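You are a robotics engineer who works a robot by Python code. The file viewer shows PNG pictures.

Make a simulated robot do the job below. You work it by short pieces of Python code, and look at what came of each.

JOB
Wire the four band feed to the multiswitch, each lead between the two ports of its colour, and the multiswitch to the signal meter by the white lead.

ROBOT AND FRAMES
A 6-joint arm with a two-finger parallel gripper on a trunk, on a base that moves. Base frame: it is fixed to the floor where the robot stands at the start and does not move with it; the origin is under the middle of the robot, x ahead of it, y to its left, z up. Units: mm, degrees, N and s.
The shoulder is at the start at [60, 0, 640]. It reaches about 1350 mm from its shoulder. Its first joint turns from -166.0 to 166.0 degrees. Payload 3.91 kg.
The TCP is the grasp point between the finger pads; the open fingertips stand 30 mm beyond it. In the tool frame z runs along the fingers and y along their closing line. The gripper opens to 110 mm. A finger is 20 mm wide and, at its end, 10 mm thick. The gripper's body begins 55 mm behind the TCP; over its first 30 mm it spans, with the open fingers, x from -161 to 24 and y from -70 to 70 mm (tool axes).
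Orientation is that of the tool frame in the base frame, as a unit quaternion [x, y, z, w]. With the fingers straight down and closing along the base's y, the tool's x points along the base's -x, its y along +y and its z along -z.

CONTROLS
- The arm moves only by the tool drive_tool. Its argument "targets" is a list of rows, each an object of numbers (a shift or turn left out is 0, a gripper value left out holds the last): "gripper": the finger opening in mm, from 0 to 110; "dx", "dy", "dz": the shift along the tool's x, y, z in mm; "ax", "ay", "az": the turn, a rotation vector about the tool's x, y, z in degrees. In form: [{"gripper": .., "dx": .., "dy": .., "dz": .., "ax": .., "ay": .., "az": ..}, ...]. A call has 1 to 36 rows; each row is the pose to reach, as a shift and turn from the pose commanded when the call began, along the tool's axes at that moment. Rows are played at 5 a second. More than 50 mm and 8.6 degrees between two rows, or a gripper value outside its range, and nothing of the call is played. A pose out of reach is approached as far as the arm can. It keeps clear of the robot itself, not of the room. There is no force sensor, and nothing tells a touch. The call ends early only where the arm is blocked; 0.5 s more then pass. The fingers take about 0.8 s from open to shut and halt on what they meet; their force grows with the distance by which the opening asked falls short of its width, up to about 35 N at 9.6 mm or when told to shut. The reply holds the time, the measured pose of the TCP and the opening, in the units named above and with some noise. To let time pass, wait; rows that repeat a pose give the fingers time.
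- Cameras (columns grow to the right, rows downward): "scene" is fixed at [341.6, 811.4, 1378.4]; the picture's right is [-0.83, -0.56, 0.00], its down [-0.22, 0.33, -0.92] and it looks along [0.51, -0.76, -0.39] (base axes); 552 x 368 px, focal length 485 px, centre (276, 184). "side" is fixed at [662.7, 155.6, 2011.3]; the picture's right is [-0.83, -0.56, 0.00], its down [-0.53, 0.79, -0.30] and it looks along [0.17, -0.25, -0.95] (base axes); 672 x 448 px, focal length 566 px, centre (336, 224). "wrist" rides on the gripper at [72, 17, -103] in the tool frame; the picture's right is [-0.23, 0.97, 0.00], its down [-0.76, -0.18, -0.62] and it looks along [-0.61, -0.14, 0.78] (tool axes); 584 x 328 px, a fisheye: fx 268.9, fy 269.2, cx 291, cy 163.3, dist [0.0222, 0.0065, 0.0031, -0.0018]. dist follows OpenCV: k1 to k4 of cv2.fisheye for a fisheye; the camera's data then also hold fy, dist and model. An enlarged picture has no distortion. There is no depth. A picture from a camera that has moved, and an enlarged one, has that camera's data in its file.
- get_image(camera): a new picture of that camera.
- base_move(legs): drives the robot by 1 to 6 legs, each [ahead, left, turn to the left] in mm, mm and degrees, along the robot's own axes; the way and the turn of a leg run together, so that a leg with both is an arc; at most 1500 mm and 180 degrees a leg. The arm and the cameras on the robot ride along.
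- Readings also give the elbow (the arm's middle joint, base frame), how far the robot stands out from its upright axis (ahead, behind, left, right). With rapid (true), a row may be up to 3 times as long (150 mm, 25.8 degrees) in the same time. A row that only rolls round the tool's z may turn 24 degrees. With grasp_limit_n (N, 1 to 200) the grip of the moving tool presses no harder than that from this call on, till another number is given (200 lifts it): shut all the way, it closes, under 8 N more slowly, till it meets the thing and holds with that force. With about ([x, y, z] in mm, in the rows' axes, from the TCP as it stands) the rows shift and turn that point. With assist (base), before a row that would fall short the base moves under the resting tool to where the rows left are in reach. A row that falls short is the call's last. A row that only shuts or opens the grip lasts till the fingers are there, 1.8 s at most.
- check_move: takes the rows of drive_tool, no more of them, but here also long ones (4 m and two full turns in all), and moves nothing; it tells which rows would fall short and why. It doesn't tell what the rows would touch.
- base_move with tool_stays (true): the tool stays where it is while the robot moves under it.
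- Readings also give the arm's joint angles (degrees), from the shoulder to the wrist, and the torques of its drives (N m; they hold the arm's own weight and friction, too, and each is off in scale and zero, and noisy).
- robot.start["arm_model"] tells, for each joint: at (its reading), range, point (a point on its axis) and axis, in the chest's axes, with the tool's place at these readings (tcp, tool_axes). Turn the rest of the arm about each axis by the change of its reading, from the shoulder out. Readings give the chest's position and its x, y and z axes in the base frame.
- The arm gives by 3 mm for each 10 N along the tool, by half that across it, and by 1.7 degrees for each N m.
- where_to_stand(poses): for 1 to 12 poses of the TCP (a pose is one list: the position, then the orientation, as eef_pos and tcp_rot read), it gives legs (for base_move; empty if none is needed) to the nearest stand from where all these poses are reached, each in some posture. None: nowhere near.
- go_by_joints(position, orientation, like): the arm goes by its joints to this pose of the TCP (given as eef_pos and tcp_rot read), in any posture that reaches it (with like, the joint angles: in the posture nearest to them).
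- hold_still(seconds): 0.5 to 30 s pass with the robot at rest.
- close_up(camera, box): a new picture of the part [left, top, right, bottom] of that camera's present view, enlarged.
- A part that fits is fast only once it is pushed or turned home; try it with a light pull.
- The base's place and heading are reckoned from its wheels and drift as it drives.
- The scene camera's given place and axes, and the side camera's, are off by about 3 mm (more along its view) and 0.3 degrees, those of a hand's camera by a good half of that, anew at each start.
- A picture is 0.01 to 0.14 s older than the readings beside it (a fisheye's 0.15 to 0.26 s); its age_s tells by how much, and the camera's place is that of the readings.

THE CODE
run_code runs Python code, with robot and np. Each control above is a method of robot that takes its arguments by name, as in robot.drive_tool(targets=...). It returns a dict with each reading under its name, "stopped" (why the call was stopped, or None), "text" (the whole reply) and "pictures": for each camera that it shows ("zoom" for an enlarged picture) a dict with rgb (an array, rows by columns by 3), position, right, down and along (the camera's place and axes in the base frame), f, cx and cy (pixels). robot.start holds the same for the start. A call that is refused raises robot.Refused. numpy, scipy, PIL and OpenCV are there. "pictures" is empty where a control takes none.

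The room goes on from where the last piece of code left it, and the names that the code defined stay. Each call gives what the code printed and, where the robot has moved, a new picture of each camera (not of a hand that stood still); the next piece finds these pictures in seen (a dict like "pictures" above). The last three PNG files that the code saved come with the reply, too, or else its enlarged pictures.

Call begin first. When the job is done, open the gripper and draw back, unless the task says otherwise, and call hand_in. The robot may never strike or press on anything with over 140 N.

Request:
begin()

```text
The code runs in /workdir/runs/start0.
time_s: 0.0
eef_pos: [392.0, -445.9, 1139.8]
tcp_rot: [0.0, 1.0, 0.001, 0.0]
finger_gap: 110.2
joint angles: [53.4, -3.0, 0.0, 86.2, 0.0, 96.8, -53.3]
joint torques: [-0.31, -20.23, 0.31, -18.58, 0.36, -0.12, -0.03]
elbow: [71.1, -11.2, 1231.7]
robot x, y, heading: [0.1, 2.2, -0.1]
stands out: [556.0, 305.0, 305.0, 516.0]
chest position: [61.6, -0.9, 639.9]
chest axes: [[1.0, 0.0, -0.002], [0.0, 1.0, 0.0014], [0.002, -0.0014, 1.0]]
at 0 s; pictures: scene, wrist, side
```

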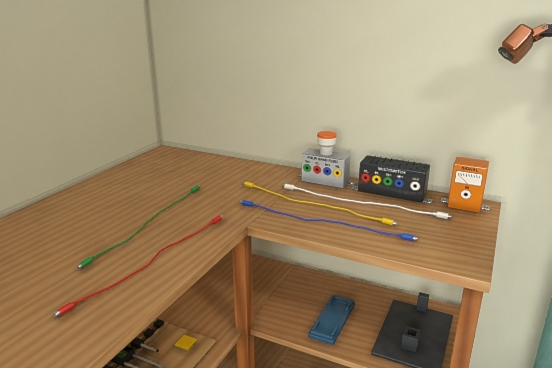

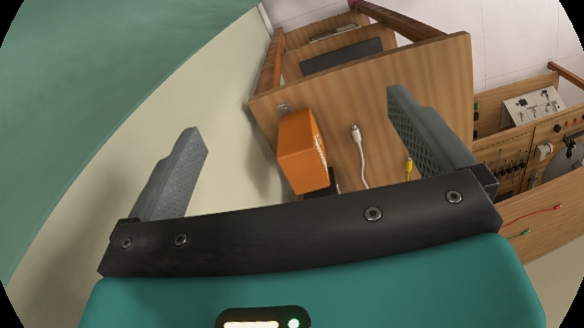

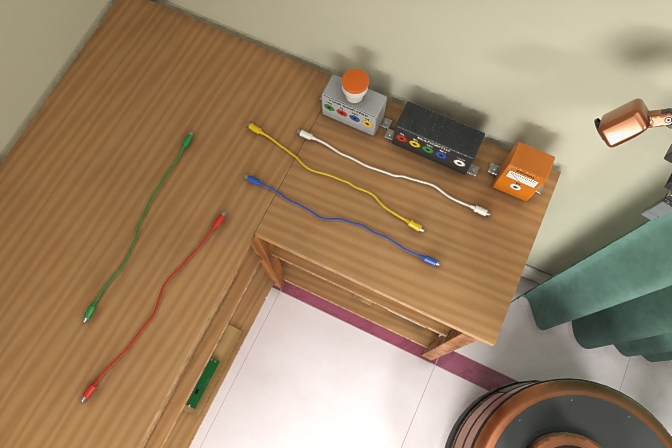

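```python
import json
s=robot.start
for k,v in s.items():
    if k!='pictures': print(k, v)
for c,p in s['pictures'].items():
    print(c,{k:(v if k!='rgb' else v.shape) for k,v in p.items()})
r=robot.close_up(camera='scene',box=[290,120,390,200])
r=robot.close_up(camera='scene',box=[350,135,500,235])
r=robot.close_up(camera='side',box=[300,50,570,230])
print(r['text'])
```

```text
stopped None
text time_s: 0.0
eef_pos: [392.0, -445.9, 1139.8]
tcp_rot: [0.0, 1.0, 0.001, 0.0]
finger_gap: 110.2
joint angles: [53.4, -3.0, 0.0, 86.2, 0.0, 96.8, -53.3]
joint torques: [-0.31, -20.23, 0.31, -18.58, 0.36, -0.12, -0.03]
elbow: [71.1, -11.2, 1231.7]
robot x, y, heading: [0.1, 2.2, -0.1]
stands out: [556.0, 305.0, 305.0, 516.0]
chest position: [61.6, -0.9, 639.9]
chest axes: [[1.0, 0.0, -0.002], [0.0, 1.0, 0.0014], [0.002, -0.0014, 1.0]]
time_s 0.0
eef_pos [392.0, -445.9, 1139.8]
tcp_rot [0.0, 1.0, 0.001, 0.0]
finger_gap 110.2
joint angles [53.4, -3.0, 0.0, 86.2, 0.0, 96.8, -53.3]
joint torques [-0.31, -20.23, 0.31, -18.58, 0.36, -0.12, -0.03]
elbow [71.1, -11.2, 1231.7]
robot x, y, heading [0.1, 2.2, -0.1]
stands out [556.0, 305.0, 305.0, 516.0]
chest position [61.6, -0.9, 639.9]
chest axes [[1.0, 0.0, -0.002], [0.0, 1.0, 0.0014], [0.002, -0.0014, 1.0]]
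arm_model {'at': [53.35, -2.97, 0.0, 86.16, 0.04, 96.75, -53.34], 'range': [[-164.0, 164.0], [-84.0, 118.0], [0.0, 0.0], [2.0, 147.0], [-164.0, 164.0], [-115.0, 115.0], [-172.0, 172.0]], 'point': [[-1.0, 0.7, -149.4], [-1.3, 0.9, 0.6], [-7.2, 8.6, 178.2], [6.7, -10.6, 595.1], [107.1, -145.6, 662.2], [327.5, -442.0, 707.2], [327.7, -442.1, 637.2]], 'axis': [[0.002, -0.0014, -1.0], [0.8023, 0.5969, 0.0008], [0.0, 0.0, 0.0], [0.8023, 0.5969, 0.0008], [0.5924, -0.7965, 0.121], [0.8023, 0.597, 0.0015], [0.0032, -0.0019, -1.0]], 'slides': [False, False, False, False, False, False, False], 'tcp': [328.2, -442.4, 502.2], 'tool_axes': [[-1.0, 0.0001, -0.0032], [0.0001, 1.0, -0.0019], [0.0032, -0.0019, -1.0]]}
scene {'position': array([ 341.6,  811.4, 1378.4]), 'right': array([-0.8308, -0.5566,  0.    ]), 'down': array([-0.2185,  0.3262, -0.9197]), 'along': array([ 0.5119, -0.764 , -0.3926]), 'f': 485.2, 'cx': 276.0, 'cy': 184.0, 'age_s': 0.034, 'rgb': (368, 552, 3)}
wrist {'position': array([ 321.4, -429. , 1242.6]), 'right': array([2.283e-01, 9.736e-01, 9.000e-04]), 'down': array([ 0.7618, -0.1792,  0.6226]), 'along': array([ 0.6063, -0.1415, -0.7826]), 'f': 268.9, 'cx': 291.0, 'cy': 163.3, 'fy': 269.2, 'dist': array([ 0.0222,  0.0065,  0.0031, -0.0018]), 'model': 'fisheye', 'age_s': 0.165, 'rgb': (328, 584, 3)}
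side {'position': array([ 662.7,  155.6, 2011.3]), 'right': array([-0.8295, -0.5586,  0.    ]), 'down': array([-0.533 ,  0.7915, -0.2992]), 'along': array([ 0.1671, -0.2481, -0.9542]), 'f': 566.5, 'cx': 336.0, 'cy': 224.0, 'age_s': 0.046, 'rgb': (448, 672, 3)}
2.49 times; it has an f, cx and cy of its own
at 0 s; pictures: 002_zoom.png, 003_zoom.png, 004_zoom.png
```

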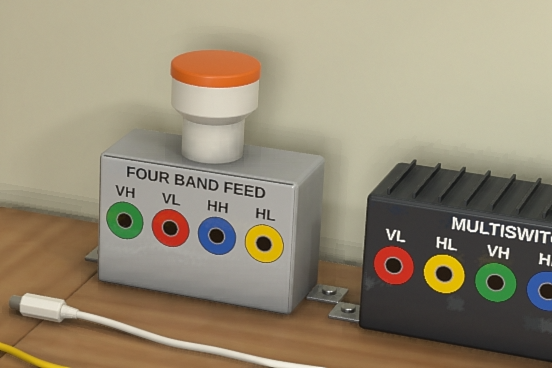

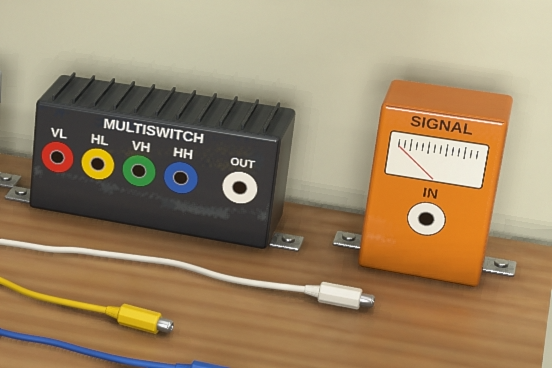

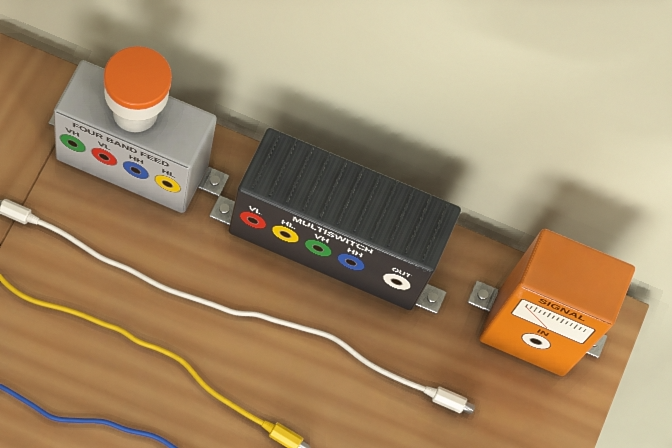

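```python
import cv2
from PIL import Image, ImageDraw
from scipy.spatial.transform import Rotation as Rot
np.set_printoptions(precision=2,suppress=True,linewidth=160)
def ray(p,u,v):
    if p.get('model')=='fisheye':
        K=np.array([[p['f'],0,p['cx']],[0,p['fy'],p['cy']],[0,0,1]])
        x=(u-p['cx'])/p['f']; y=(v-p['cy'])/p['fy']; td=np.hypot(x,y); th=td; k=p['dist']
        for i in range(20): th=td/(1+k[0]*th**2+k[1]*th**4+k[2]*th**6+k[3]*th**8)
        s=np.sin(th)/max(td,1e-9)
        d=p['right']*x*s+p['down']*y*s+p['along']*np.cos(th)
    else:
        d=p['right']*(u-p['cx'])/p['f']+p['down']*(v-p['cy'])/p['f']+p['along']
    return np.array(p['position'],float),d/np.linalg.norm(d)
def proj(p,X):
    d=np.array(X,float)-p['position']; x,y,z=d@p['right'],d@p['down'],d@p['along']
    if p.get('model')=='fisheye':
        r=np.hypot(x,y); th=np.arctan2(r,z); k=p['dist']; td=th*(1+k[0]*th**2+k[1]*th**4+k[2]*th**6+k[3]*th**8)
        return np.array([p['cx']+p['f']*td*x/r,p['cy']+p['fy']*td*y/r])
    return np.array([p['cx']+p['f']*x/z,p['cy']+p['f']*y/z])
def tri(rays):
    A=np.zeros((3,3));b=np.zeros(3)
    for o,d in rays:
        M=np.eye(3)-np.outer(d,d);A+=M;b+=M@o
    X=np.linalg.solve(A,b)
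    return X,[round(float(np.linalg.norm(np.cross(X-o,d))),2) for o,d in rays]
def onz(p,u,v,z):
    o,d=ray(p,u,v); return o+d*(z-o[2])/d[2]
def zoom(cam,box):
    return robot.close_up(camera=cam,box=[int(round(b)) for b in box])['pictures']['zoom']
def save(p,name):
    Image.fromarray(p['rgb'] if isinstance(p,dict) else p).save(name)
S0=robot.start['pictures']['scene'];D0=robot.start['pictures']['side']
for nm,a,b in [('feedG',(307.5,168),(329,107.5)),('feedY',(338,173),(367.5,123.5)),('msR',(365.5,177.5),(401.5,138.5)),('msW',(415,186),(459.5,163)),('sig',(466,194),(515,187)),
  ('tablecorner',(490,285),(495,345)),('inner',(248,228),(255,236)),('gA',(196,189),(188,139)),('gB',(85,263),(89,313)),('rA',(217,219),(220,220)),('rB',(66,309),(90,391)),('yA',(249,185),(256,129)),('yB',(388,221),(415,226)),('bA',(247,203),(254,181)),('bB',(407,237),(430,261)),('wA',(289,187),(305,134)),('wB',(441,215),(481,210))]:
    print(nm,*tri([ray(S0,*a),ray(D0,*b)]))
z1=zoom('side',[230,100,342,200]);z2=zoom('side',[400,190,512,280]);z3=zoom('side',[160,120,272,240])
```

```text
feedG [1030.17 -374.24  847.66] [7.33, 7.33]
feedY [ 934.74 -389.36  847.33] [7.03, 7.03]
msR [ 851.07 -399.81  848.32] [6.17, 6.17]
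msW [ 712.49 -421.33  847.  ] [5.74, 5.74]
sig [ 581.57 -439.2   848.67] [6.53, 6.53]
tablecorner [ 444.69 -127.17  794.92] [3.53, 3.53]
inner [1002.93  -38.46  801.06] [6.31, 6.31]
gA [1271.77 -141.16  805.03] [6.92, 6.92]
gB [1193.22  295.8   807.86] [5.39, 5.39]
rA [1088.89  -23.15  808.17] [5.02, 5.02]
rB [1086.48  415.1   807.38] [4.83, 4.83]
yA [1156.02 -249.49  806.24] [5.3, 5.3]
yB [ 719.9  -253.36  809.01] [5.57, 5.57]
bA [1080.94 -140.27  809.42] [5.09, 5.09]
bB [ 651.43 -203.71  807.29] [4.97, 4.97]
wA [1051.46 -304.37  805.24] [7.3, 7.3]
wB [ 618.18 -368.57  806.03] [3.94, 3.94]
at 0 s; pictures: 005_zoom.png, 006_zoom.png, 007_zoom.png
```

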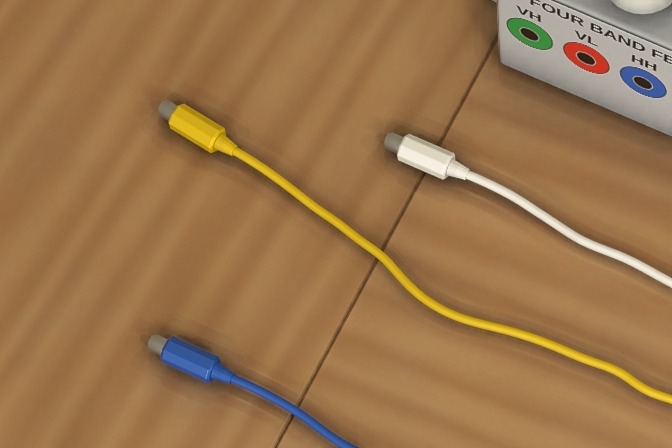

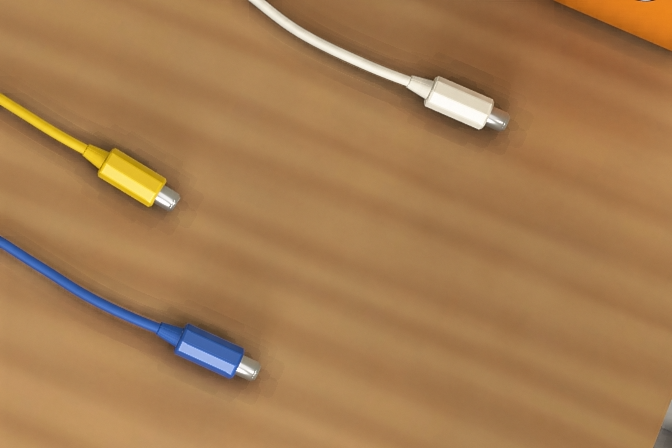

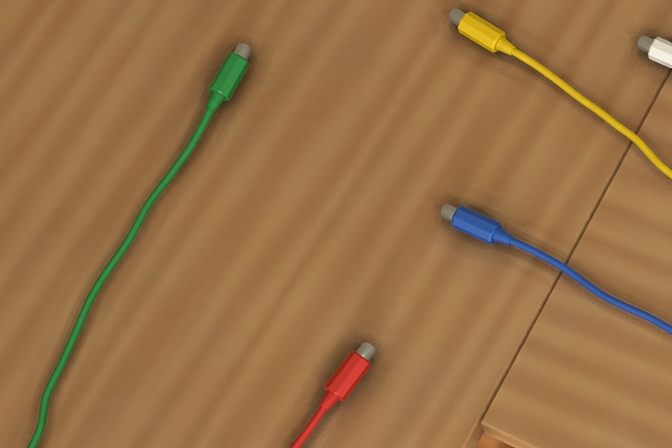

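```python
print(tri([ray(S0,515,45),ray(D0,622,122)]))
r=robot.base_move(legs=[[60,240,0],[240,0,0]])
print(r['text'])
```

```text
(array([ 525.35, -424.68, 1236.32]), [3.35, 3.35])
time_s: 3.2
eef_pos: [681.7, -207.9, 1139.2]
tcp_rot: [0.006, 1.0, 0.0, 0.0]
finger_gap: 110.2
joint angles: [53.5, -3.0, 0.0, 86.2, 0.1, 96.9, -53.5]
joint torques: [-0.94, -18.78, 0.42, -18.51, 0.32, -0.24, -0.06]
elbow: [364.0, 230.0, 1230.2]
robot x, y, heading: [289.5, 243.6, -0.2]
stands out: [554.0, 305.0, 305.0, 516.0]
chest position: [355.2, 240.1, 639.1]
chest axes: [[0.9999, -0.0111, -0.0016], [0.0111, 0.9999, 0.0014], [0.0016, -0.0014, 1.0]]
at 3 s; pictures: scene, wrist, side
```

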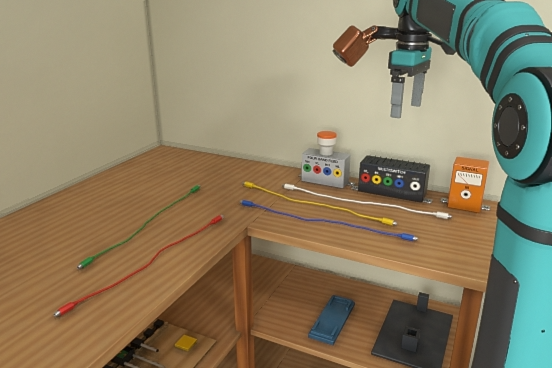

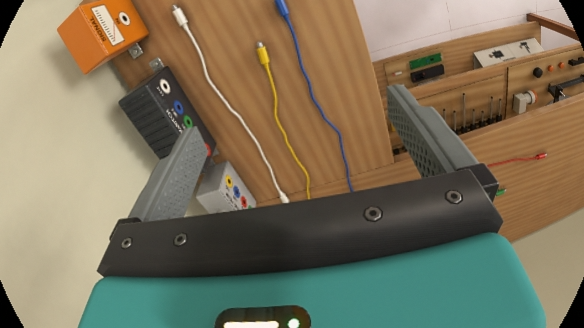

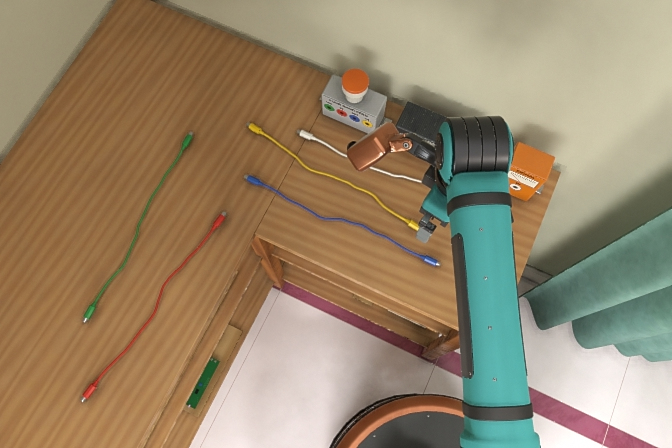

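```python
last=r
z1=zoom('scene',[320,0,500,125]);z2=zoom('side',[330,110,520,250])
for uv in [(250,159),(290,166),(480,201),(500,204)]:
    print(onz(S0,*uv,800))
for uv in [(200,20),(310,62),(560,168)]:
    print(onz(D0,*uv,800))
z3=zoom('wrist',[330,60,520,220])
```

```text
[1292.74 -446.86  800.  ]
[1141.94 -466.73  800.  ]
[ 552.55 -531.85  800.  ]
[ 501.94 -542.22  800.  ]
[1461.46 -415.41  800.  ]
[1161.35 -470.25  800.  ]
[ 520.95 -561.28  800.  ]
at 3 s; pictures: 010_zoom.png, 011_zoom.png, 012_zoom.png
```

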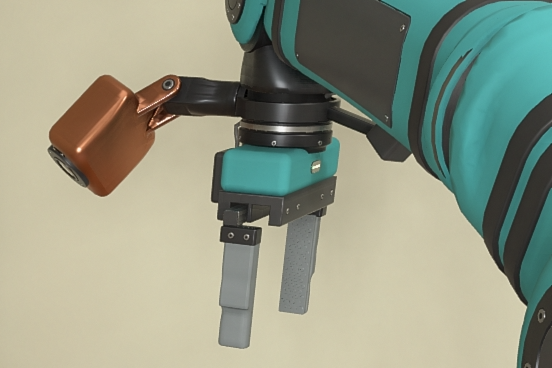

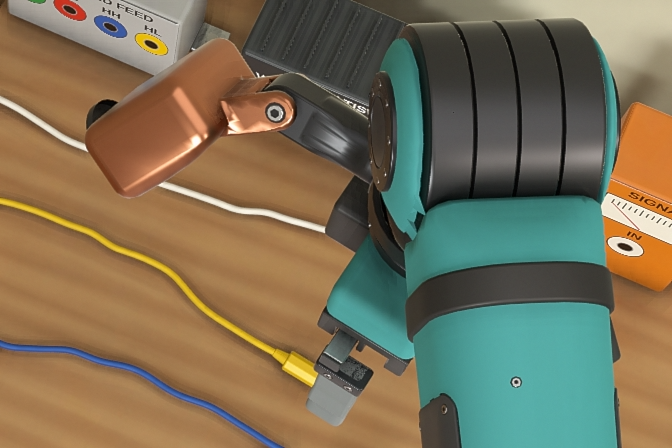

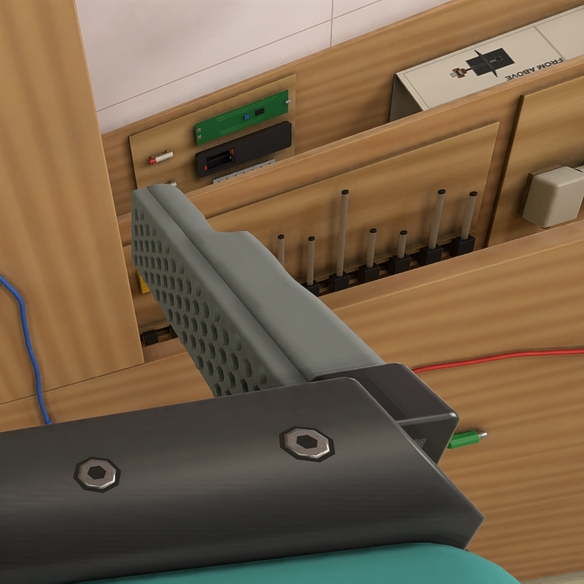

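```python
for i in range(8):
    r=robot.get_image(camera='wrist')
    p=r['pictures']['wrist']
    print(r.get('time_s'),r.get('eef_pos'),r.get('tcp_rot'),p['position'],np.round(p['along']*1000,1),np.round(p['right']*1000,1))
print(r['text'])
for i in range(4):
    r=robot.hold_still(seconds=0.5)
    print(r['eef_pos'],r['tcp_rot'],r['joint angles'],r['joint torques'],r['chest position'],r['robot x, y, heading'])
```

```text
None None None [ 608.3 -189.2 1244. ] [ 605.5 -145.9 -782.3] [239.  971.    3.8]
None None None [ 608.3 -189.2 1244. ] [ 605.5 -145.9 -782.3] [239.  971.    3.8]
None None None [ 608.3 -189.2 1244. ] [ 605.5 -145.9 -782.3] [239.  971.    3.8]
None None None [ 608.3 -189.2 1244. ] [ 605.5 -145.9 -782.3] [239.  971.    3.8]
None None None [ 608.3 -189.2 1244. ] [ 605.5 -145.9 -782.3] [239.  971.    3.8]
None None None [ 608.3 -189.2 1244. ] [ 605.5 -145.9 -782.3] [239.  971.    3.8]
None None None [ 608.3 -189.2 1244. ] [ 605.5 -145.9 -782.3] [239.  971.    3.8]
None None None [ 608.3 -189.2 1244. ] [ 605.5 -145.9 -782.3] [239.  971.    3.8]
taken
[680.9, -206.9, 1138.1] [0.005, 1.0, 0.0, -0.001] [53.4, -3.0, 0.0, 86.1, 0.0, 96.9, -53.4] [-0.27, -20.76, 0.49, -18.81, 0.4, -0.11, -0.07] [355.4, 240.1, 639.1] [289.4, 243.6, -0.2]
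[680.4, -206.9, 1138.4] [0.005, 1.0, 0.0, -0.001] [53.4, -3.0, 0.0, 86.1, 0.0, 96.9, -53.4] [-0.62, -20.15, 0.54, -18.1, 0.34, -0.11, -0.09] [355.3, 240.1, 639.1] [289.3, 243.6, -0.2]
[680.4, -206.9, 1138.3] [0.005, 1.0, 0.0, -0.001] [53.4, -3.0, 0.0, 86.1, 0.0, 96.9, -53.4] [-0.61, -20.34, 0.39, -18.51, 0.36, -0.17, -0.11] [355.3, 240.1, 639.1] [289.3, 243.6, -0.2]
[680.4, -206.9, 1138.3] [0.005, 1.0, 0.0, -0.001] [53.4, -3.0, 0.0, 86.1, 0.0, 96.9, -53.4] [-0.62, -20.39, 0.48, -18.64, 0.33, -0.13, -0.04] [355.3, 240.1, 639.1] [289.3, 243.6, -0.2]
at 5 s; pictures: scene, wrist, side
```

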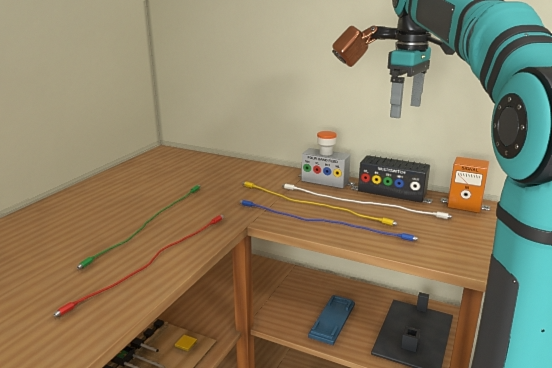

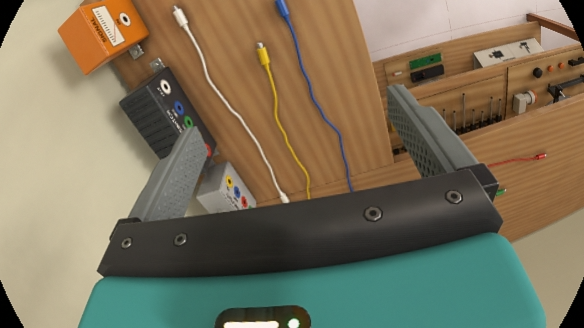

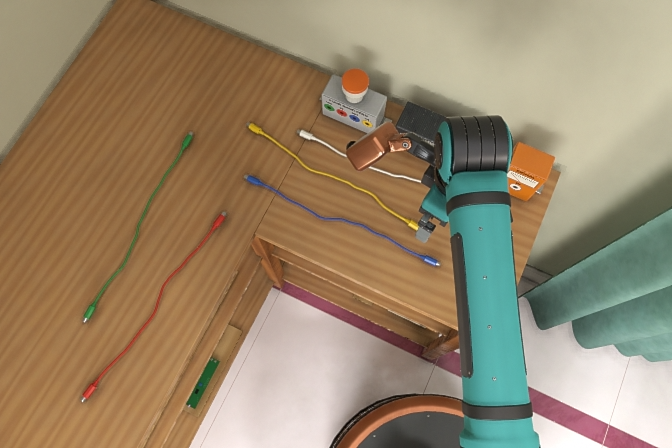

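```python
UP=np.array([0,0,1.])
def fw(psi): return np.array([np.cos(np.radians(psi)),np.sin(np.radians(psi)),0.])
def ori(psi,t):
    f=fw(psi);t=np.radians(t)
    z=f*np.sin(t)-UP*np.cos(t);x=-(f*np.cos(t)+UP*np.sin(t))
    return np.column_stack([x,np.cross(z,x),z])
st={}
# nominal camera->tool rotation from the start data
_R0=np.array(robot.start['chest axes']).T@np.array(robot.start['arm_model']['tool_axes']).T
_w=robot.start['pictures']['wrist']
def camR(p): 
    M=np.column_stack([p['right'],p['down'],p['along']]);u,s,vt=np.linalg.svd(M);return u@vt
Rtc=_R0.T@camR(_w); ptc=_R0.T@(_w['position']-np.array(robot.start['eef_pos']))
print(np.round(Rtc*1000,1),ptc)
def upd(r):
    st['r']=r;st['P']=np.array(r['eef_pos'],float);st['R']=Rot.from_quat(r['tcp_rot']).as_matrix()
    if 'wrist' in r.get('pictures',{}):
        R2=camR(r['pictures']['wrist'])@Rtc.T
        if Rot.from_matrix(R2.T@st['R']).magnitude()<0.006: st['R']=R2
    st['gap']=r['finger_gap'];st['q']=r['joint angles'];st['tau']=np.array(r['joint torques'])
    if r.get('stopped'): print('STOPPED',r['stopped'],r['text'])
    return r
def hold(s=0.5): return upd(robot.hold_still(seconds=s))
def rows_to(poses,step=30,astep=6,grip=None,P0=None,R0=None):
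    P0=st['P'] if P0 is None else P0;R0=st['R'] if R0 is None else R0
    rows=[];Pa,Ra=P0,R0
    for P,R in poses:
        rv=Rot.from_matrix(Ra.T@R).as_rotvec()
        n=max(1,int(np.ceil(max(np.linalg.norm(P-Pa)/step,np.degrees(np.linalg.norm(rv))/astep))))
        for i in range(1,n+1):
            s=i/n;Pi=Pa+(P-Pa)*s;Ri=Ra@Rot.from_rotvec(rv*s).as_matrix()
            rows.append((Pi,Ri))
        Pa,Ra=P,R
    return rows
def mkrow(P0,R0,P,R,grip=None):
    d=R0.T@(P-P0);a=np.degrees(Rot.from_matrix(R0.T@R).as_rotvec())
    row=dict(dx=float(d[0]),dy=float(d[1]),dz=float(d[2]),ax=float(a[0]),ay=float(a[1]),az=float(a[2]))
    if grip is not None: row['gripper']=float(grip)
    return row
def play(seq,grip=None,**kw):
    P0,R0=st['P'],st['R']
    for i in range(0,len(seq),34):
        ch=seq[i:i+34]
        r=upd(robot.drive_tool(targets=[mkrow(P0,R0,P,R,grip) for P,R in ch],**kw))
        if r.get('stopped'): raise RuntimeError('stopped')
        P0,R0=ch[-1]
    return r
def goto(P,R=None,step=30,astep=6,grip=None,**kw):
    R=st['R'] if R is None else R
    return play(rows_to([(np.array(P,float),R)],step,astep),grip,**kw)
def err(P,R): return np.array(P)-st['P'],np.degrees(Rot.from_matrix(R@st['R'].T).as_rotvec())
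def show(): print('t',st['r']['time_s'],'P',st['P'],'gap',st['gap'],'q',st['q'],'tau',st['tau'])
def flip(p):
    q=dict(p);q['rgb']=np.ascontiguousarray(p['rgb'][::-1,::-1]);q['right']=-p['right'];q['down']=-p['down']
    q['cx']=p['rgb'].shape[1]-p['cx'];q['cy']=p['rgb'].shape[0]-p['cy'];return q
hold()
PSI=-81.5
O=np.array([851,-400,848.]);W=-fw(PSI);U=np.cross(W,UP)
def T(u,w,z): return np.array([*(O+U*u+W*w)[:2],z])
def uw(X): d=np.array(X)-O; return np.array([d@U,d@W,X[2]])
Rins=ori(PSI,30)
goto(T(-70,150,1080),Rins,grip=60);show()
goto(T(-70,85,915),Rins);show();print(err(T(-70,85,915),Rins))
hold();print(err(T(-70,85,915),Rins))
```

```text
[[-228.2 -762.5 -605.4]
 [ 973.6 -179.4 -141. ]
 [  -1.1 -621.6  783.4]] [  70.48   16.84 -102.89]
t 9.4 P [ 760.5 -261.6 1078.9] gap 59.6 q [45.3, -3.6, 0.0, 95.9, -18.8, 63.5, 40.4] tau [ -0.75 -20.54   0.57 -19.84  -0.22  -0.59  -0.1 ]
t 11.9 P [ 769.  -325.   917.1] gap 59.6 q [48.9, 3.1, 0.0, 105.7, -21.0, 47.0, 43.1] tau [ -0.76 -26.54   0.25 -19.43  -0.07  -0.62  -0.09]
(array([ 0.21, -1.28, -2.1 ]), array([-0.1 ,  0.07,  0.  ]))
(array([ 0.11, -1.18, -2.  ]), array([-0.1 ,  0.07,  0.  ]))
at 12 s; pictures: scene, wrist, side
```

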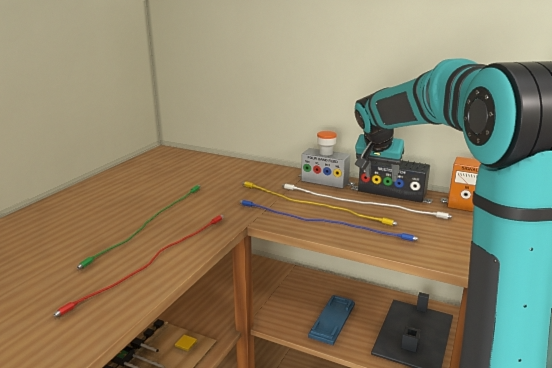

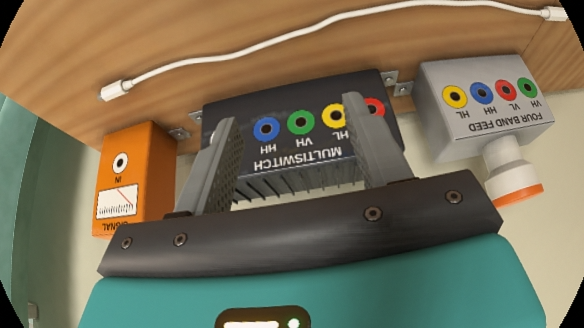

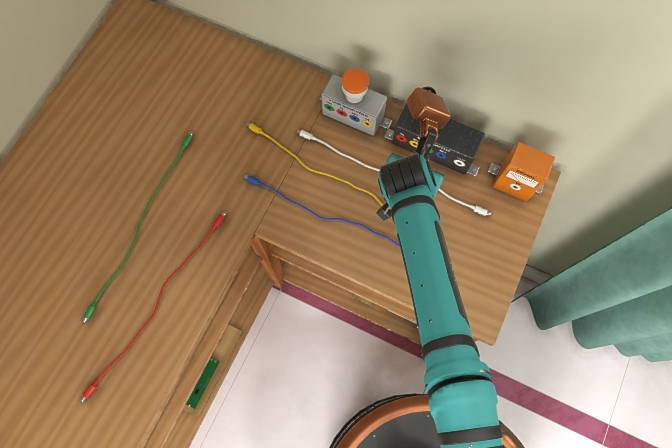

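```python
def wz(X,half=35,cam='wrist',p=None):
    p=p or robot.get_image(camera=cam)['pictures'][cam]
    c=proj(p,X);H,Wd=p['rgb'].shape[:2]
    c=np.clip(c,[half,half],[Wd-half,H-half])
    z=zoom(cam,[c[0]-half,c[1]-half,c[0]+half,c[1]+half])
    return flip(z) if cam=='wrist' else z
z=flip(zoom('wrist',[235,70,335,170]));save(z,'a.png');print({k:v for k,v in z.items() if k!='rgb'},z['rgb'].shape)
z=flip(zoom('wrist',[430,50,550,130]));save(z,'b.png');print({k:v for k,v in z.items() if k!='rgb'},z['rgb'].shape)
z=flip(zoom('wrist',[85,55,155,125]));save(z,'c.png');print({k:v for k,v in z.items() if k!='rgb'},z['rgb'].shape)
```

```text
{'position': array([ 769.7, -210. ,  971.4]), 'right': array([-0.99,  0.05, -0.11]), 'down': array([ 0.12,  0.37, -0.92]), 'along': array([-0.  , -0.93, -0.37]), 'f': 1493.1, 'cx': 256.3, 'cy': 38.5, 'age_s': 0.166} (584, 584, 3)
{'position': array([ 769.7, -210. ,  971.4]), 'right': array([-0.99,  0.05, -0.11]), 'down': array([ 0.12,  0.37, -0.92]), 'along': array([-0.  , -0.93, -0.37]), 'f': 633.6, 'cx': 943.7, 'cy': 43.200000000000045, 'age_s': 0.166} (584, 584, 3)
{'position': array([ 769.7, -210. ,  971.4]), 'right': array([-0.99,  0.05, -0.11]), 'down': array([ 0.12,  0.37, -0.92]), 'along': array([-0.  , -0.93, -0.37]), 'f': 1296.8, 'cx': -718.0, 'cy': -150.60000000000002, 'age_s': 0.166} (584, 584, 3)
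at 12 s; pictures: a.png, b.png, c.png
```

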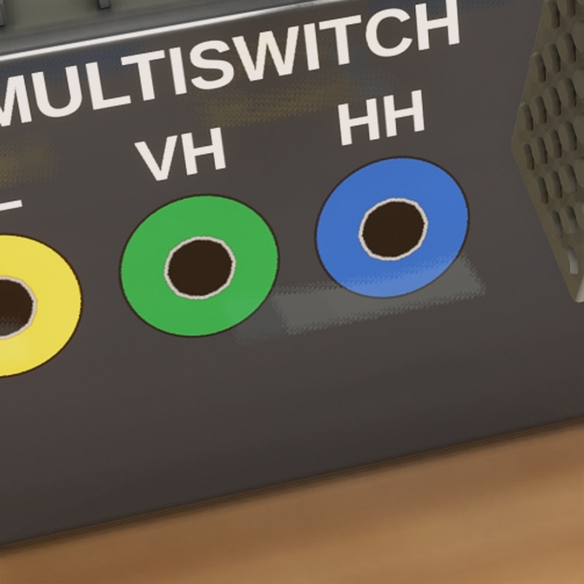

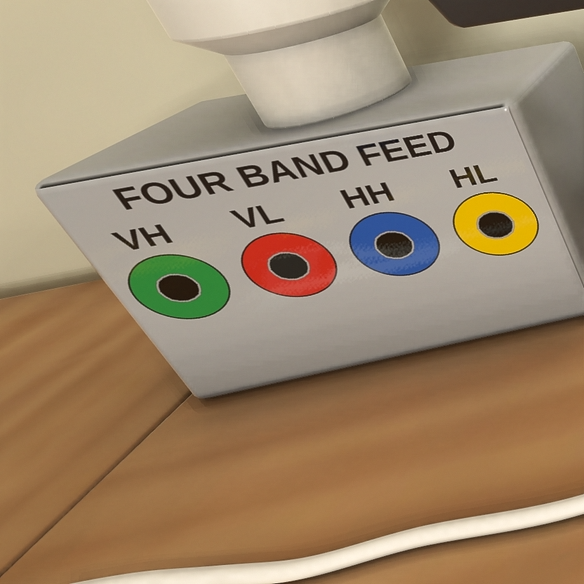

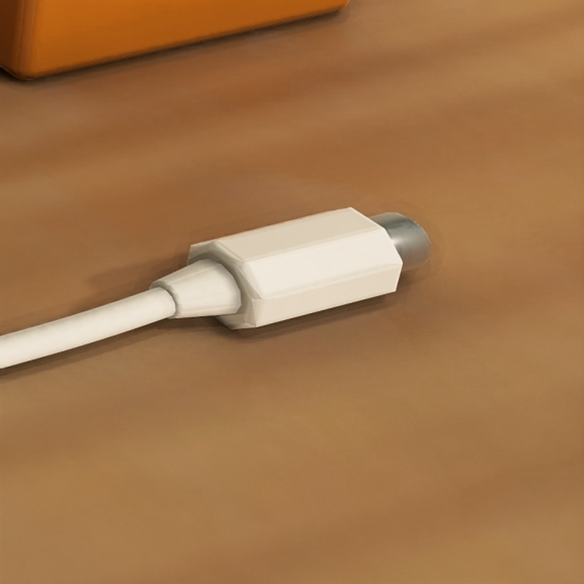

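```python
ports={'fG':T(181,0,848),'fR':T(149,0,848),'fB':T(117,0,848),'fY':T(85,0,848),'mR':T(0,0,848),'mY':T(-32,0,848),'mG':T(-64,0,848),'mB':T(-96,0,848),'mW':T(-140,0,848),'sW':T(-272,0,848)}
def projN(p,X):
    d=X-p['position'];x,y,z=d@p['right'],d@p['down'],d@p['along']
    if p.get('model')=='fisheye':
        r=np.hypot(x,y); th=np.arctan2(r,z); k=p['dist']; td=th*(1+k[0]*th**2+k[1]*th**4+k[2]*th**6+k[3]*th**8)
        return np.stack([p['cx']+p['f']*td*x/r,p['cy']+p['fy']*td*y/r],-1)
    return np.stack([p['cx']+p['f']*x/z,p['cy']+p['f']*y/z],-1)
def rect(p,C,a,b,ha,hb,s=10):
    ga=(np.arange(int(2*ha*s))+.5)/s-ha;gb=(np.arange(int(2*hb*s))+.5)/s-hb
    X=C+ga[None,:,None]*a+gb[:,None,None]*b
    uv=(projN(p,X)-0.5).astype(np.float32)
    return cv2.remap(p['rgb'],uv[...,0],uv[...,1],cv2.INTER_LINEAR,borderValue=(255,0,255))
def findhole(z,C,h=18,s=10):
    im=rect(z,C,-U,-UP,h,h,s);g=cv2.GaussianBlur(im,(0,0),1.2).max(2)
    best=None
    for thr in (110,95,125):
        n,lab,stt,cen=cv2.connectedComponentsWithStats((g<thr).astype(np.uint8))
        for i in range(1,n):
            x,y,w_,h_,A=stt[i]
            if 55<A/s/s<115 and 0.85<w_/h_<1.18 and A/(w_*h_*np.pi/4)>0.93:
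                best=(cen[i]+.5)/s-h,2*np.sqrt(A/np.pi)/s
        if best: break
    if best is None: return None,None,im
    return C-U*best[0][0]-UP*best[0][1],best[1],im
obs=[]
def survey(names=None):
    hold()
    p=robot.get_image(camera='wrist')['pictures']['wrist'];ims=[];got=[]
    for k,X in ports.items():
        if names and k not in names: continue
        c=proj(p,X)
        if not(95<c[0]<490 and 22<c[1]<215): continue
        z=wz(X,42,p=p);Y,dia,im=findhole(z,X);ims.append(cv2.resize(im,(120,120)))
        if Y is None: continue
        d=Y-z['position'];d/=np.linalg.norm(d)
        obs.append(dict(k=k,P=st['P'].copy(),R=st['R'].copy(),o=z['position'].copy(),d=d));got.append((k,np.round(uw(Y),1).tolist(),round(dia,1)))
    print(got);return ims
ims=survey()
save(np.hstack(ims),'a.png')
```

```text
[('fB', [104.4, 0.0, 854.6], np.float64(9.9)), ('fY', [73.8, 0.0, 854.5], np.float64(10.0)), ('mY', [-38.6, -0.0, 853.9], np.float64(9.8)), ('mG', [-69.4, 0.0, 853.8], np.float64(9.8)), ('mB', [-100.4, 0.0, 853.6], np.float64(9.8)), ('sW', [-271.5, 0.0, 852.8], np.float64(10.1))]
at 13 s; pictures: scene, wrist, side, a.png
```

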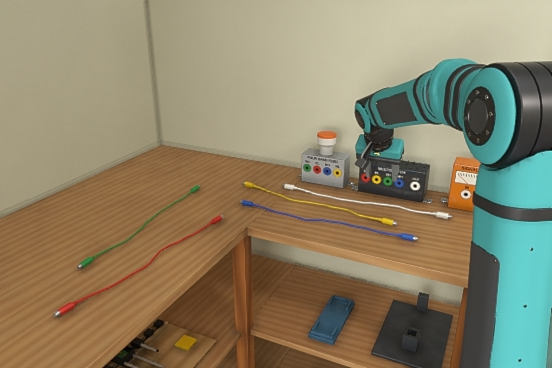

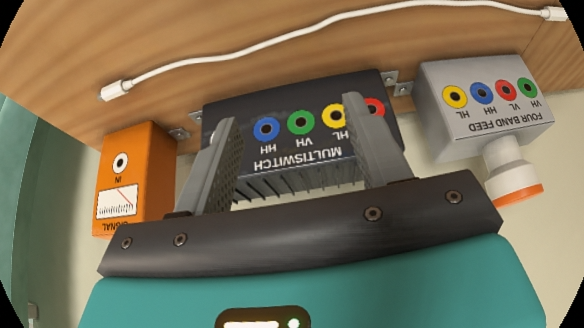

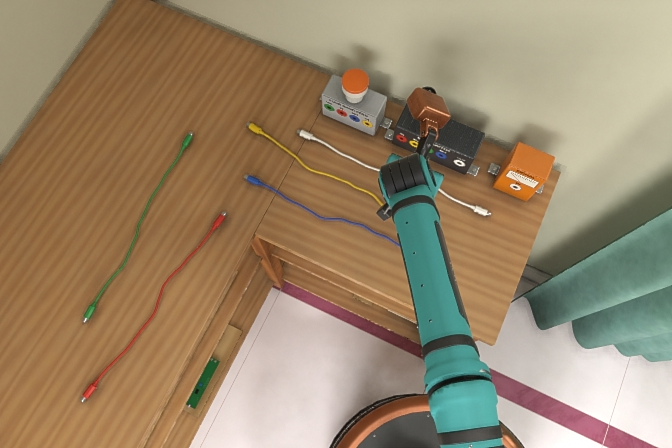

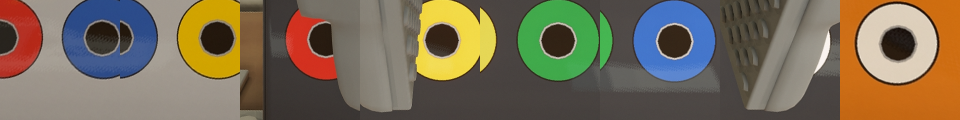

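```python
for k,u in dict(fG=174,fR=142,fB=110,fY=78,mR=-6,mY=-38,mG=-70,mB=-102,mW=-146,sW=-278).items(): ports[k]=T(u,-6,850)
for (u,w,z,dpsi,t) in [(-70,110,915,0,30),(-20,90,915,20,35),(110,85,915,0,30),(150,95,915,-25,30),(60,95,900,25,42),(60,120,930,0,15),(-120,100,920,-25,25),(-210,85,915,0,30),(-250,95,905,20,40),(-210,120,930,-10,15)]:
    goto(T(u,w,z),ori(PSI+dpsi,t),grip=110);survey()
from scipy.optimize import least_squares
names=list(ports)
def resid(x):
    dR=Rot.from_rotvec(x[3:6]/200).as_matrix();out=[]
    for o in obs:
        X=x[6:].reshape(-1,3)[names.index(o['k'])]
        oo=o['o']+o['R']@x[:3];d=o['R']@dR@o['R'].T@o['d']
        out.append(np.cross(X-oo,d))
    return np.concatenate(out+[x[:3]*0.1,x[3:6]*0.2])
sol=least_squares(resid,np.concatenate([np.zeros(6)]+[ports[k] for k in names]),loss='soft_l1',f_scale=0.5)
x=sol.x;print(x[:3],np.degrees(x[3:6]/200));rr=resid(x)[:-6].reshape(-1,3);print(np.linalg.norm(rr,axis=1))
for k,X in zip(names,x[6:].reshape(-1,3)): print(k,X,uw(X))
```

```text
[('fB', [110.4, -6.0, 850.0], np.float64(10.3)), ('fY', [78.6, -6.0, 849.9], np.float64(10.3)), ('mR', [-6.2, -6.0, 849.5], np.float64(10.2)), ('mY', [-38.2, -6.0, 849.3], np.float64(10.1)), ('mG', [-70.3, -6.0, 849.1], np.float64(10.2)), ('mB', [-102.5, -6.0, 849.0], np.float64(10.2)), ('mW', [-146.7, -6.0, 848.8], np.float64(10.2)), ('sW', [-280.3, -6.0, 848.2], np.float64(10.5))]
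[('fY', [77.4, -6.0, 850.6], np.float64(10.3)), ('mR', [-6.7, -6.0, 850.1], np.float64(10.1)), ('mY', [-38.5, -6.0, 849.8], np.float64(10.0)), ('mG', [-70.4, -6.0, 849.7], np.float64(10.1)), ('mB', [-102.3, -6.0, 849.5], np.float64(10.1)), ('mW', [-146.3, -6.0, 849.3], np.float64(10.1))]
[('fG', [173.8, -6.0, 850.5], np.float64(10.2)), ('fR', [142.3, -6.0, 850.4], np.float64(10.2)), ('fB', [110.7, -6.0, 850.2], np.float64(10.3)), ('fY', [79.0, -6.0, 850.2], np.float64(10.3)), ('mY', [-37.2, -6.0, 849.6], np.float64(10.0)), ('mG', [-69.3, -6.0, 849.4], np.float64(10.2)), ('mB', [-101.2, -6.0, 849.3], np.float64(9.9))]
[('fG', [174.5, -6.0, 851.0], np.float64(10.2)), ('fR', [143.0, -6.0, 850.8], np.float64(10.3)), ('fB', [111.3, -6.0, 850.7], np.float64(10.2)), ('fY', [79.5, -6.0, 850.5], np.float64(10.2)), ('mR', [-5.2, -6.0, 849.9], np.float64(9.9)), ('mY', [-37.4, -6.0, 849.6], np.float64(10.0))]
[('fG', [173.1, -6.0, 851.7], np.float64(10.3)), ('fR', [141.8, -6.0, 851.5], np.float64(10.2)), ('fB', [110.4, -6.0, 851.4], np.float64(10.1)), ('fY', [79.0, -6.0, 851.3], np.float64(10.2)), ('mR', [-4.8, -6.0, 851.0], np.float64(10.0)), ('mY', [-36.5, -6.0, 850.9], np.float64(10.0)), ('mG', [-68.2, -6.0, 850.8], np.float64(10.1))]
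[('fR', [141.9, -6.0, 850.6], np.float64(10.1)), ('fB', [110.3, -6.0, 850.4], np.float64(10.3)), ('fY', [78.7, -6.0, 850.2], np.float64(10.3)), ('mR', [-5.7, -6.0, 849.6], np.float64(10.0)), ('mY', [-37.7, -6.0, 849.3], np.float64(10.0))]
[('mR', [-5.8, -6.0, 848.3], np.float64(10.2)), ('mY', [-37.8, -6.0, 848.1], np.float64(10.1)), ('mB', [-102.2, -6.0, 847.8], np.float64(10.2)), ('mW', [-146.6, -6.0, 847.6], np.float64(10.2)), ('sW', [-280.6, -6.0, 846.9], np.float64(10.5))]
[('mY', [-39.6, -6.0, 850.0], np.float64(10.0)), ('mG', [-71.2, -6.0, 849.9], np.float64(10.1)), ('mW', [-146.7, -6.0, 849.5], np.float64(10.1)), ('sW', [-278.7, -6.0, 848.7], np.float64(10.4))]
[('mR', [-6.9, -6.0, 848.9], np.float64(10.2)), ('mY', [-38.6, -6.0, 848.7], np.float64(10.2)), ('mW', [-145.9, -6.0, 848.2], np.float64(10.0)), ('sW', [-278.1, -6.0, 847.5], np.float64(10.3))]
[('mY', [-40.4, -6.0, 850.5], np.float64(9.9)), ('mG', [-72.1, -6.0, 850.3], np.float64(10.0)), ('mW', [-147.5, -6.0, 849.7], np.float64(10.1)), ('sW', [-279.4, -6.0, 848.5], np.float64(10.3))]
[ 1.05  1.17 -0.35] [-0.07 -0.29  0.03]
[0.52 0.45 0.57 0.44 0.84 1.   0.61 0.61 0.11 0.22 0.48 0.24 0.17 0.67 0.51 0.75 0.56 0.64 0.44 0.22 0.65 0.57 0.59 0.5  0.33 0.75 0.07 0.2  0.3  0.32 0.25
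 0.57 0.44 0.51 0.51 0.47 0.57 0.85 0.91 0.75 0.25 0.27 0.24 0.11 0.28 0.87 1.12 0.73 0.6  0.47 0.42 0.41 0.64 0.33 0.5  1.05 0.87 1.29 1.58 0.99 1.5  0.89]
fG [1025.69 -380.9   851.34] [175.59  -6.94 851.34]
fR [ 994.25 -385.6   851.12] [143.81  -6.93 851.12]
fB [ 962.84 -390.23  850.95] [112.06  -6.87 850.95]
fY [ 931.33 -395.09  850.66] [ 80.17  -7.02 850.66]
mR [ 847.44 -406.99  850.14] [ -4.56  -6.39 850.14]
mY [ 815.58 -412.25  849.83] [-36.84  -6.88 849.83]
mG [ 783.79 -417.69  849.55] [-69.08  -7.56 849.55]
mB [ 751.98 -421.53  849.26] [-101.12   -6.66  849.26]
mW [ 708.16 -427.08  849.53] [-145.27   -5.67  849.53]
sW [ 577.45 -445.79  849.53] [-277.32   -4.85  849.53]
at 34 s; pictures: scene, wrist, side, 145_zoom.png, 146_zoom.png, 147_zoom.png
```

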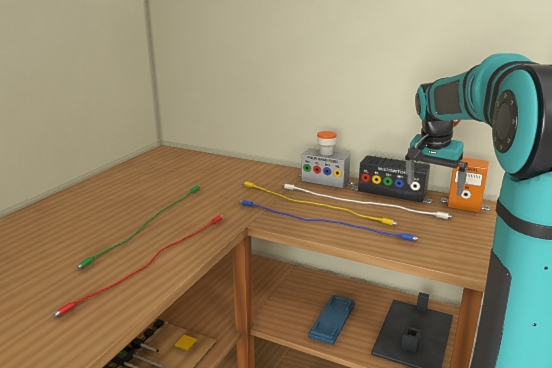

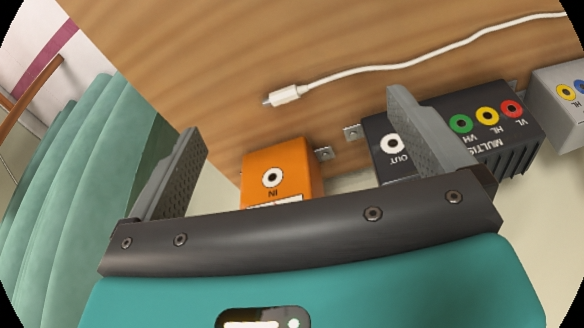

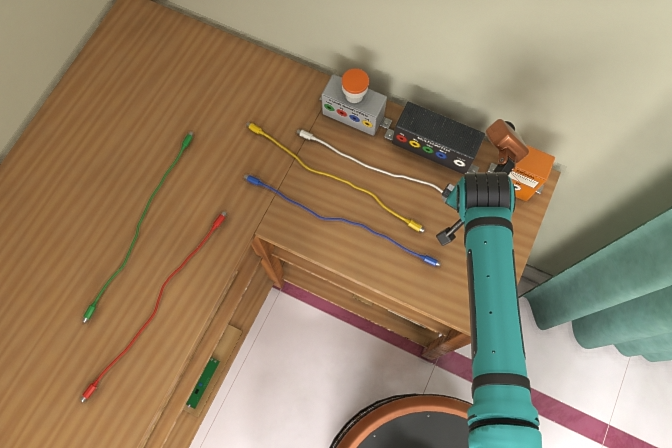

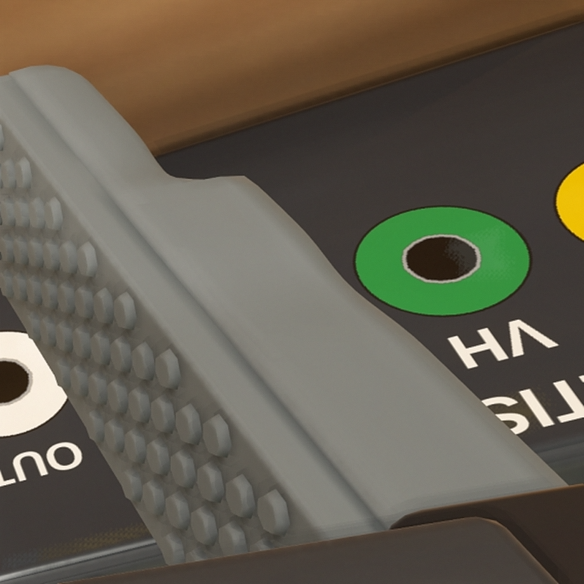

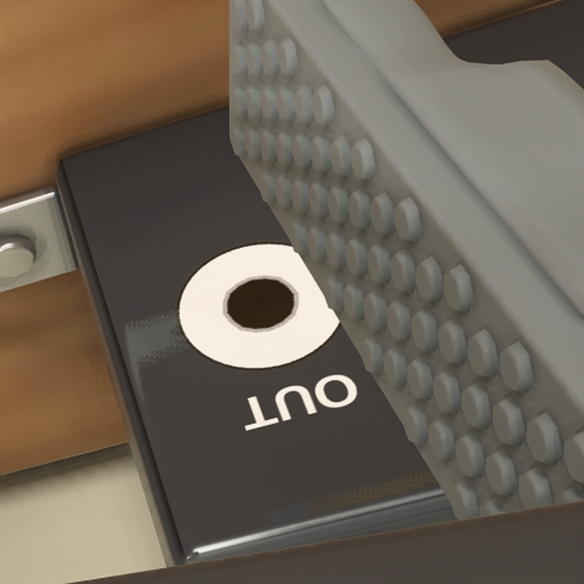

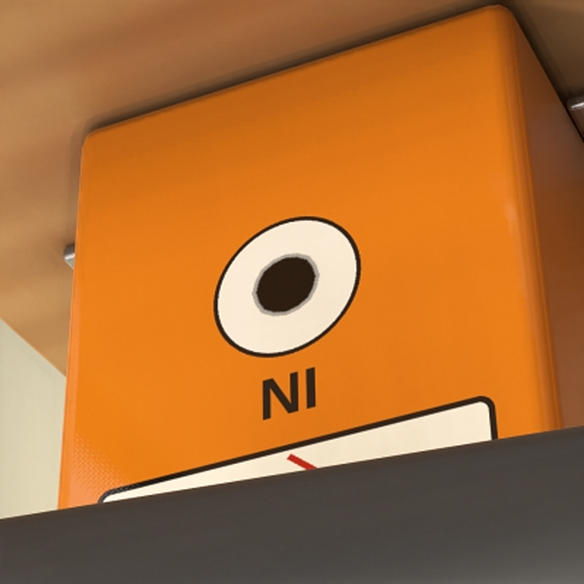

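```python
HE=x[:6].copy()
for k,X in zip(names,x[6:].reshape(-1,3)): ports[k]=X.copy()
def cor(p):
    q=dict(p);R=st['R'];M=R@Rot.from_rotvec(HE[3:6]/200).as_matrix()@R.T
    q['position']=p['position']+R@HE[:3]
    for k in('right','down','along'): q[k]=M@p[k]
    return q
def wz(X,half=35):
    p=cor(robot.get_image(camera='wrist')['pictures']['wrist'])
    c=proj(p,X);H,Wd=p['rgb'].shape[:2]
    c=np.clip(c,[half,half],[Wd-half,H-half])
    return cor(flip(zoom('wrist',[c[0]-half,c[1]-half,c[0]+half,c[1]+half])))
def grid(im,ha,hb,s,stepmm=10):
    im=Image.fromarray(im.copy());d=ImageDraw.Draw(im)
    for a in np.arange(-(ha//stepmm)*stepmm,ha+.1,stepmm):
        d.line([((a+ha)*s,0),((a+ha)*s,8)],fill=(0,255,255));d.text(((a+ha)*s+2,8),'%d'%a,fill=(0,255,255))
        for b in np.arange(-(hb//stepmm)*stepmm,hb+.1,stepmm):
            X,Y=(a+ha)*s,(b+hb)*s;d.line([(X-3,Y),(X+3,Y)],fill=(0,255,255));d.line([(X,Y-3),(X,Y+3)],fill=(0,255,255))
    for b in np.arange(-(hb//stepmm)*stepmm,hb+.1,stepmm): d.text((2,(b+hb)*s-10),'%d'%b,fill=(0,255,255))
    return np.array(im)
p=cor(st['r']['pictures']['wrist']) if 'wrist' in st['r']['pictures'] else cor(seen['wrist'])
for uv in [(479,169),(503,228),(97,271),(116,221)]:
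    o,d=ray(p,*uv);o=st['R'].T@(o-st['P']);d=st['R'].T@d
    print(uv,o+d*(22-o[0])/d[0])
goto(T(-240,85,900),Rins);hold()
z=wz(ports['sW']-UP*20,60)
save(grid(rect(z,ports['sW']-UP*20,-U,-UP,45,45,8),45,45,8),'a.png')
wB=T(-232,60,807)
Rg=ori(-175,30)
goto(T(-225,100,980),ori(-175,20),grip=40)
goto(wB-Rg[:,2]*30+UP*70,Rg);hold();show()
zB=wz(wB,30);save(zB,'b.png')
save(grid(rect(zB,wB,fw(-175-90),-fw(-175),25,35,10),25,35,10),'c.png')
```

```text
(479, 169) [ 22.    60.95 -57.41]
(503, 228) [ 22.    57.08 -77.07]
(97, 271) [ 22.   -53.49 -75.01]
(116, 221) [ 22.   -56.1  -54.14]
t 41.7 P [ 626.7 -373.7  904. ] gap 39.6 q [57.6, 12.7, 0.0, 95.2, -26.9, 86.9, 122.0] tau [ -0.62 -34.59   0.4  -18.33  -0.41   0.22  -0.09]
at 42 s; pictures: scene, wrist, side, a.png, b.png, c.png
```

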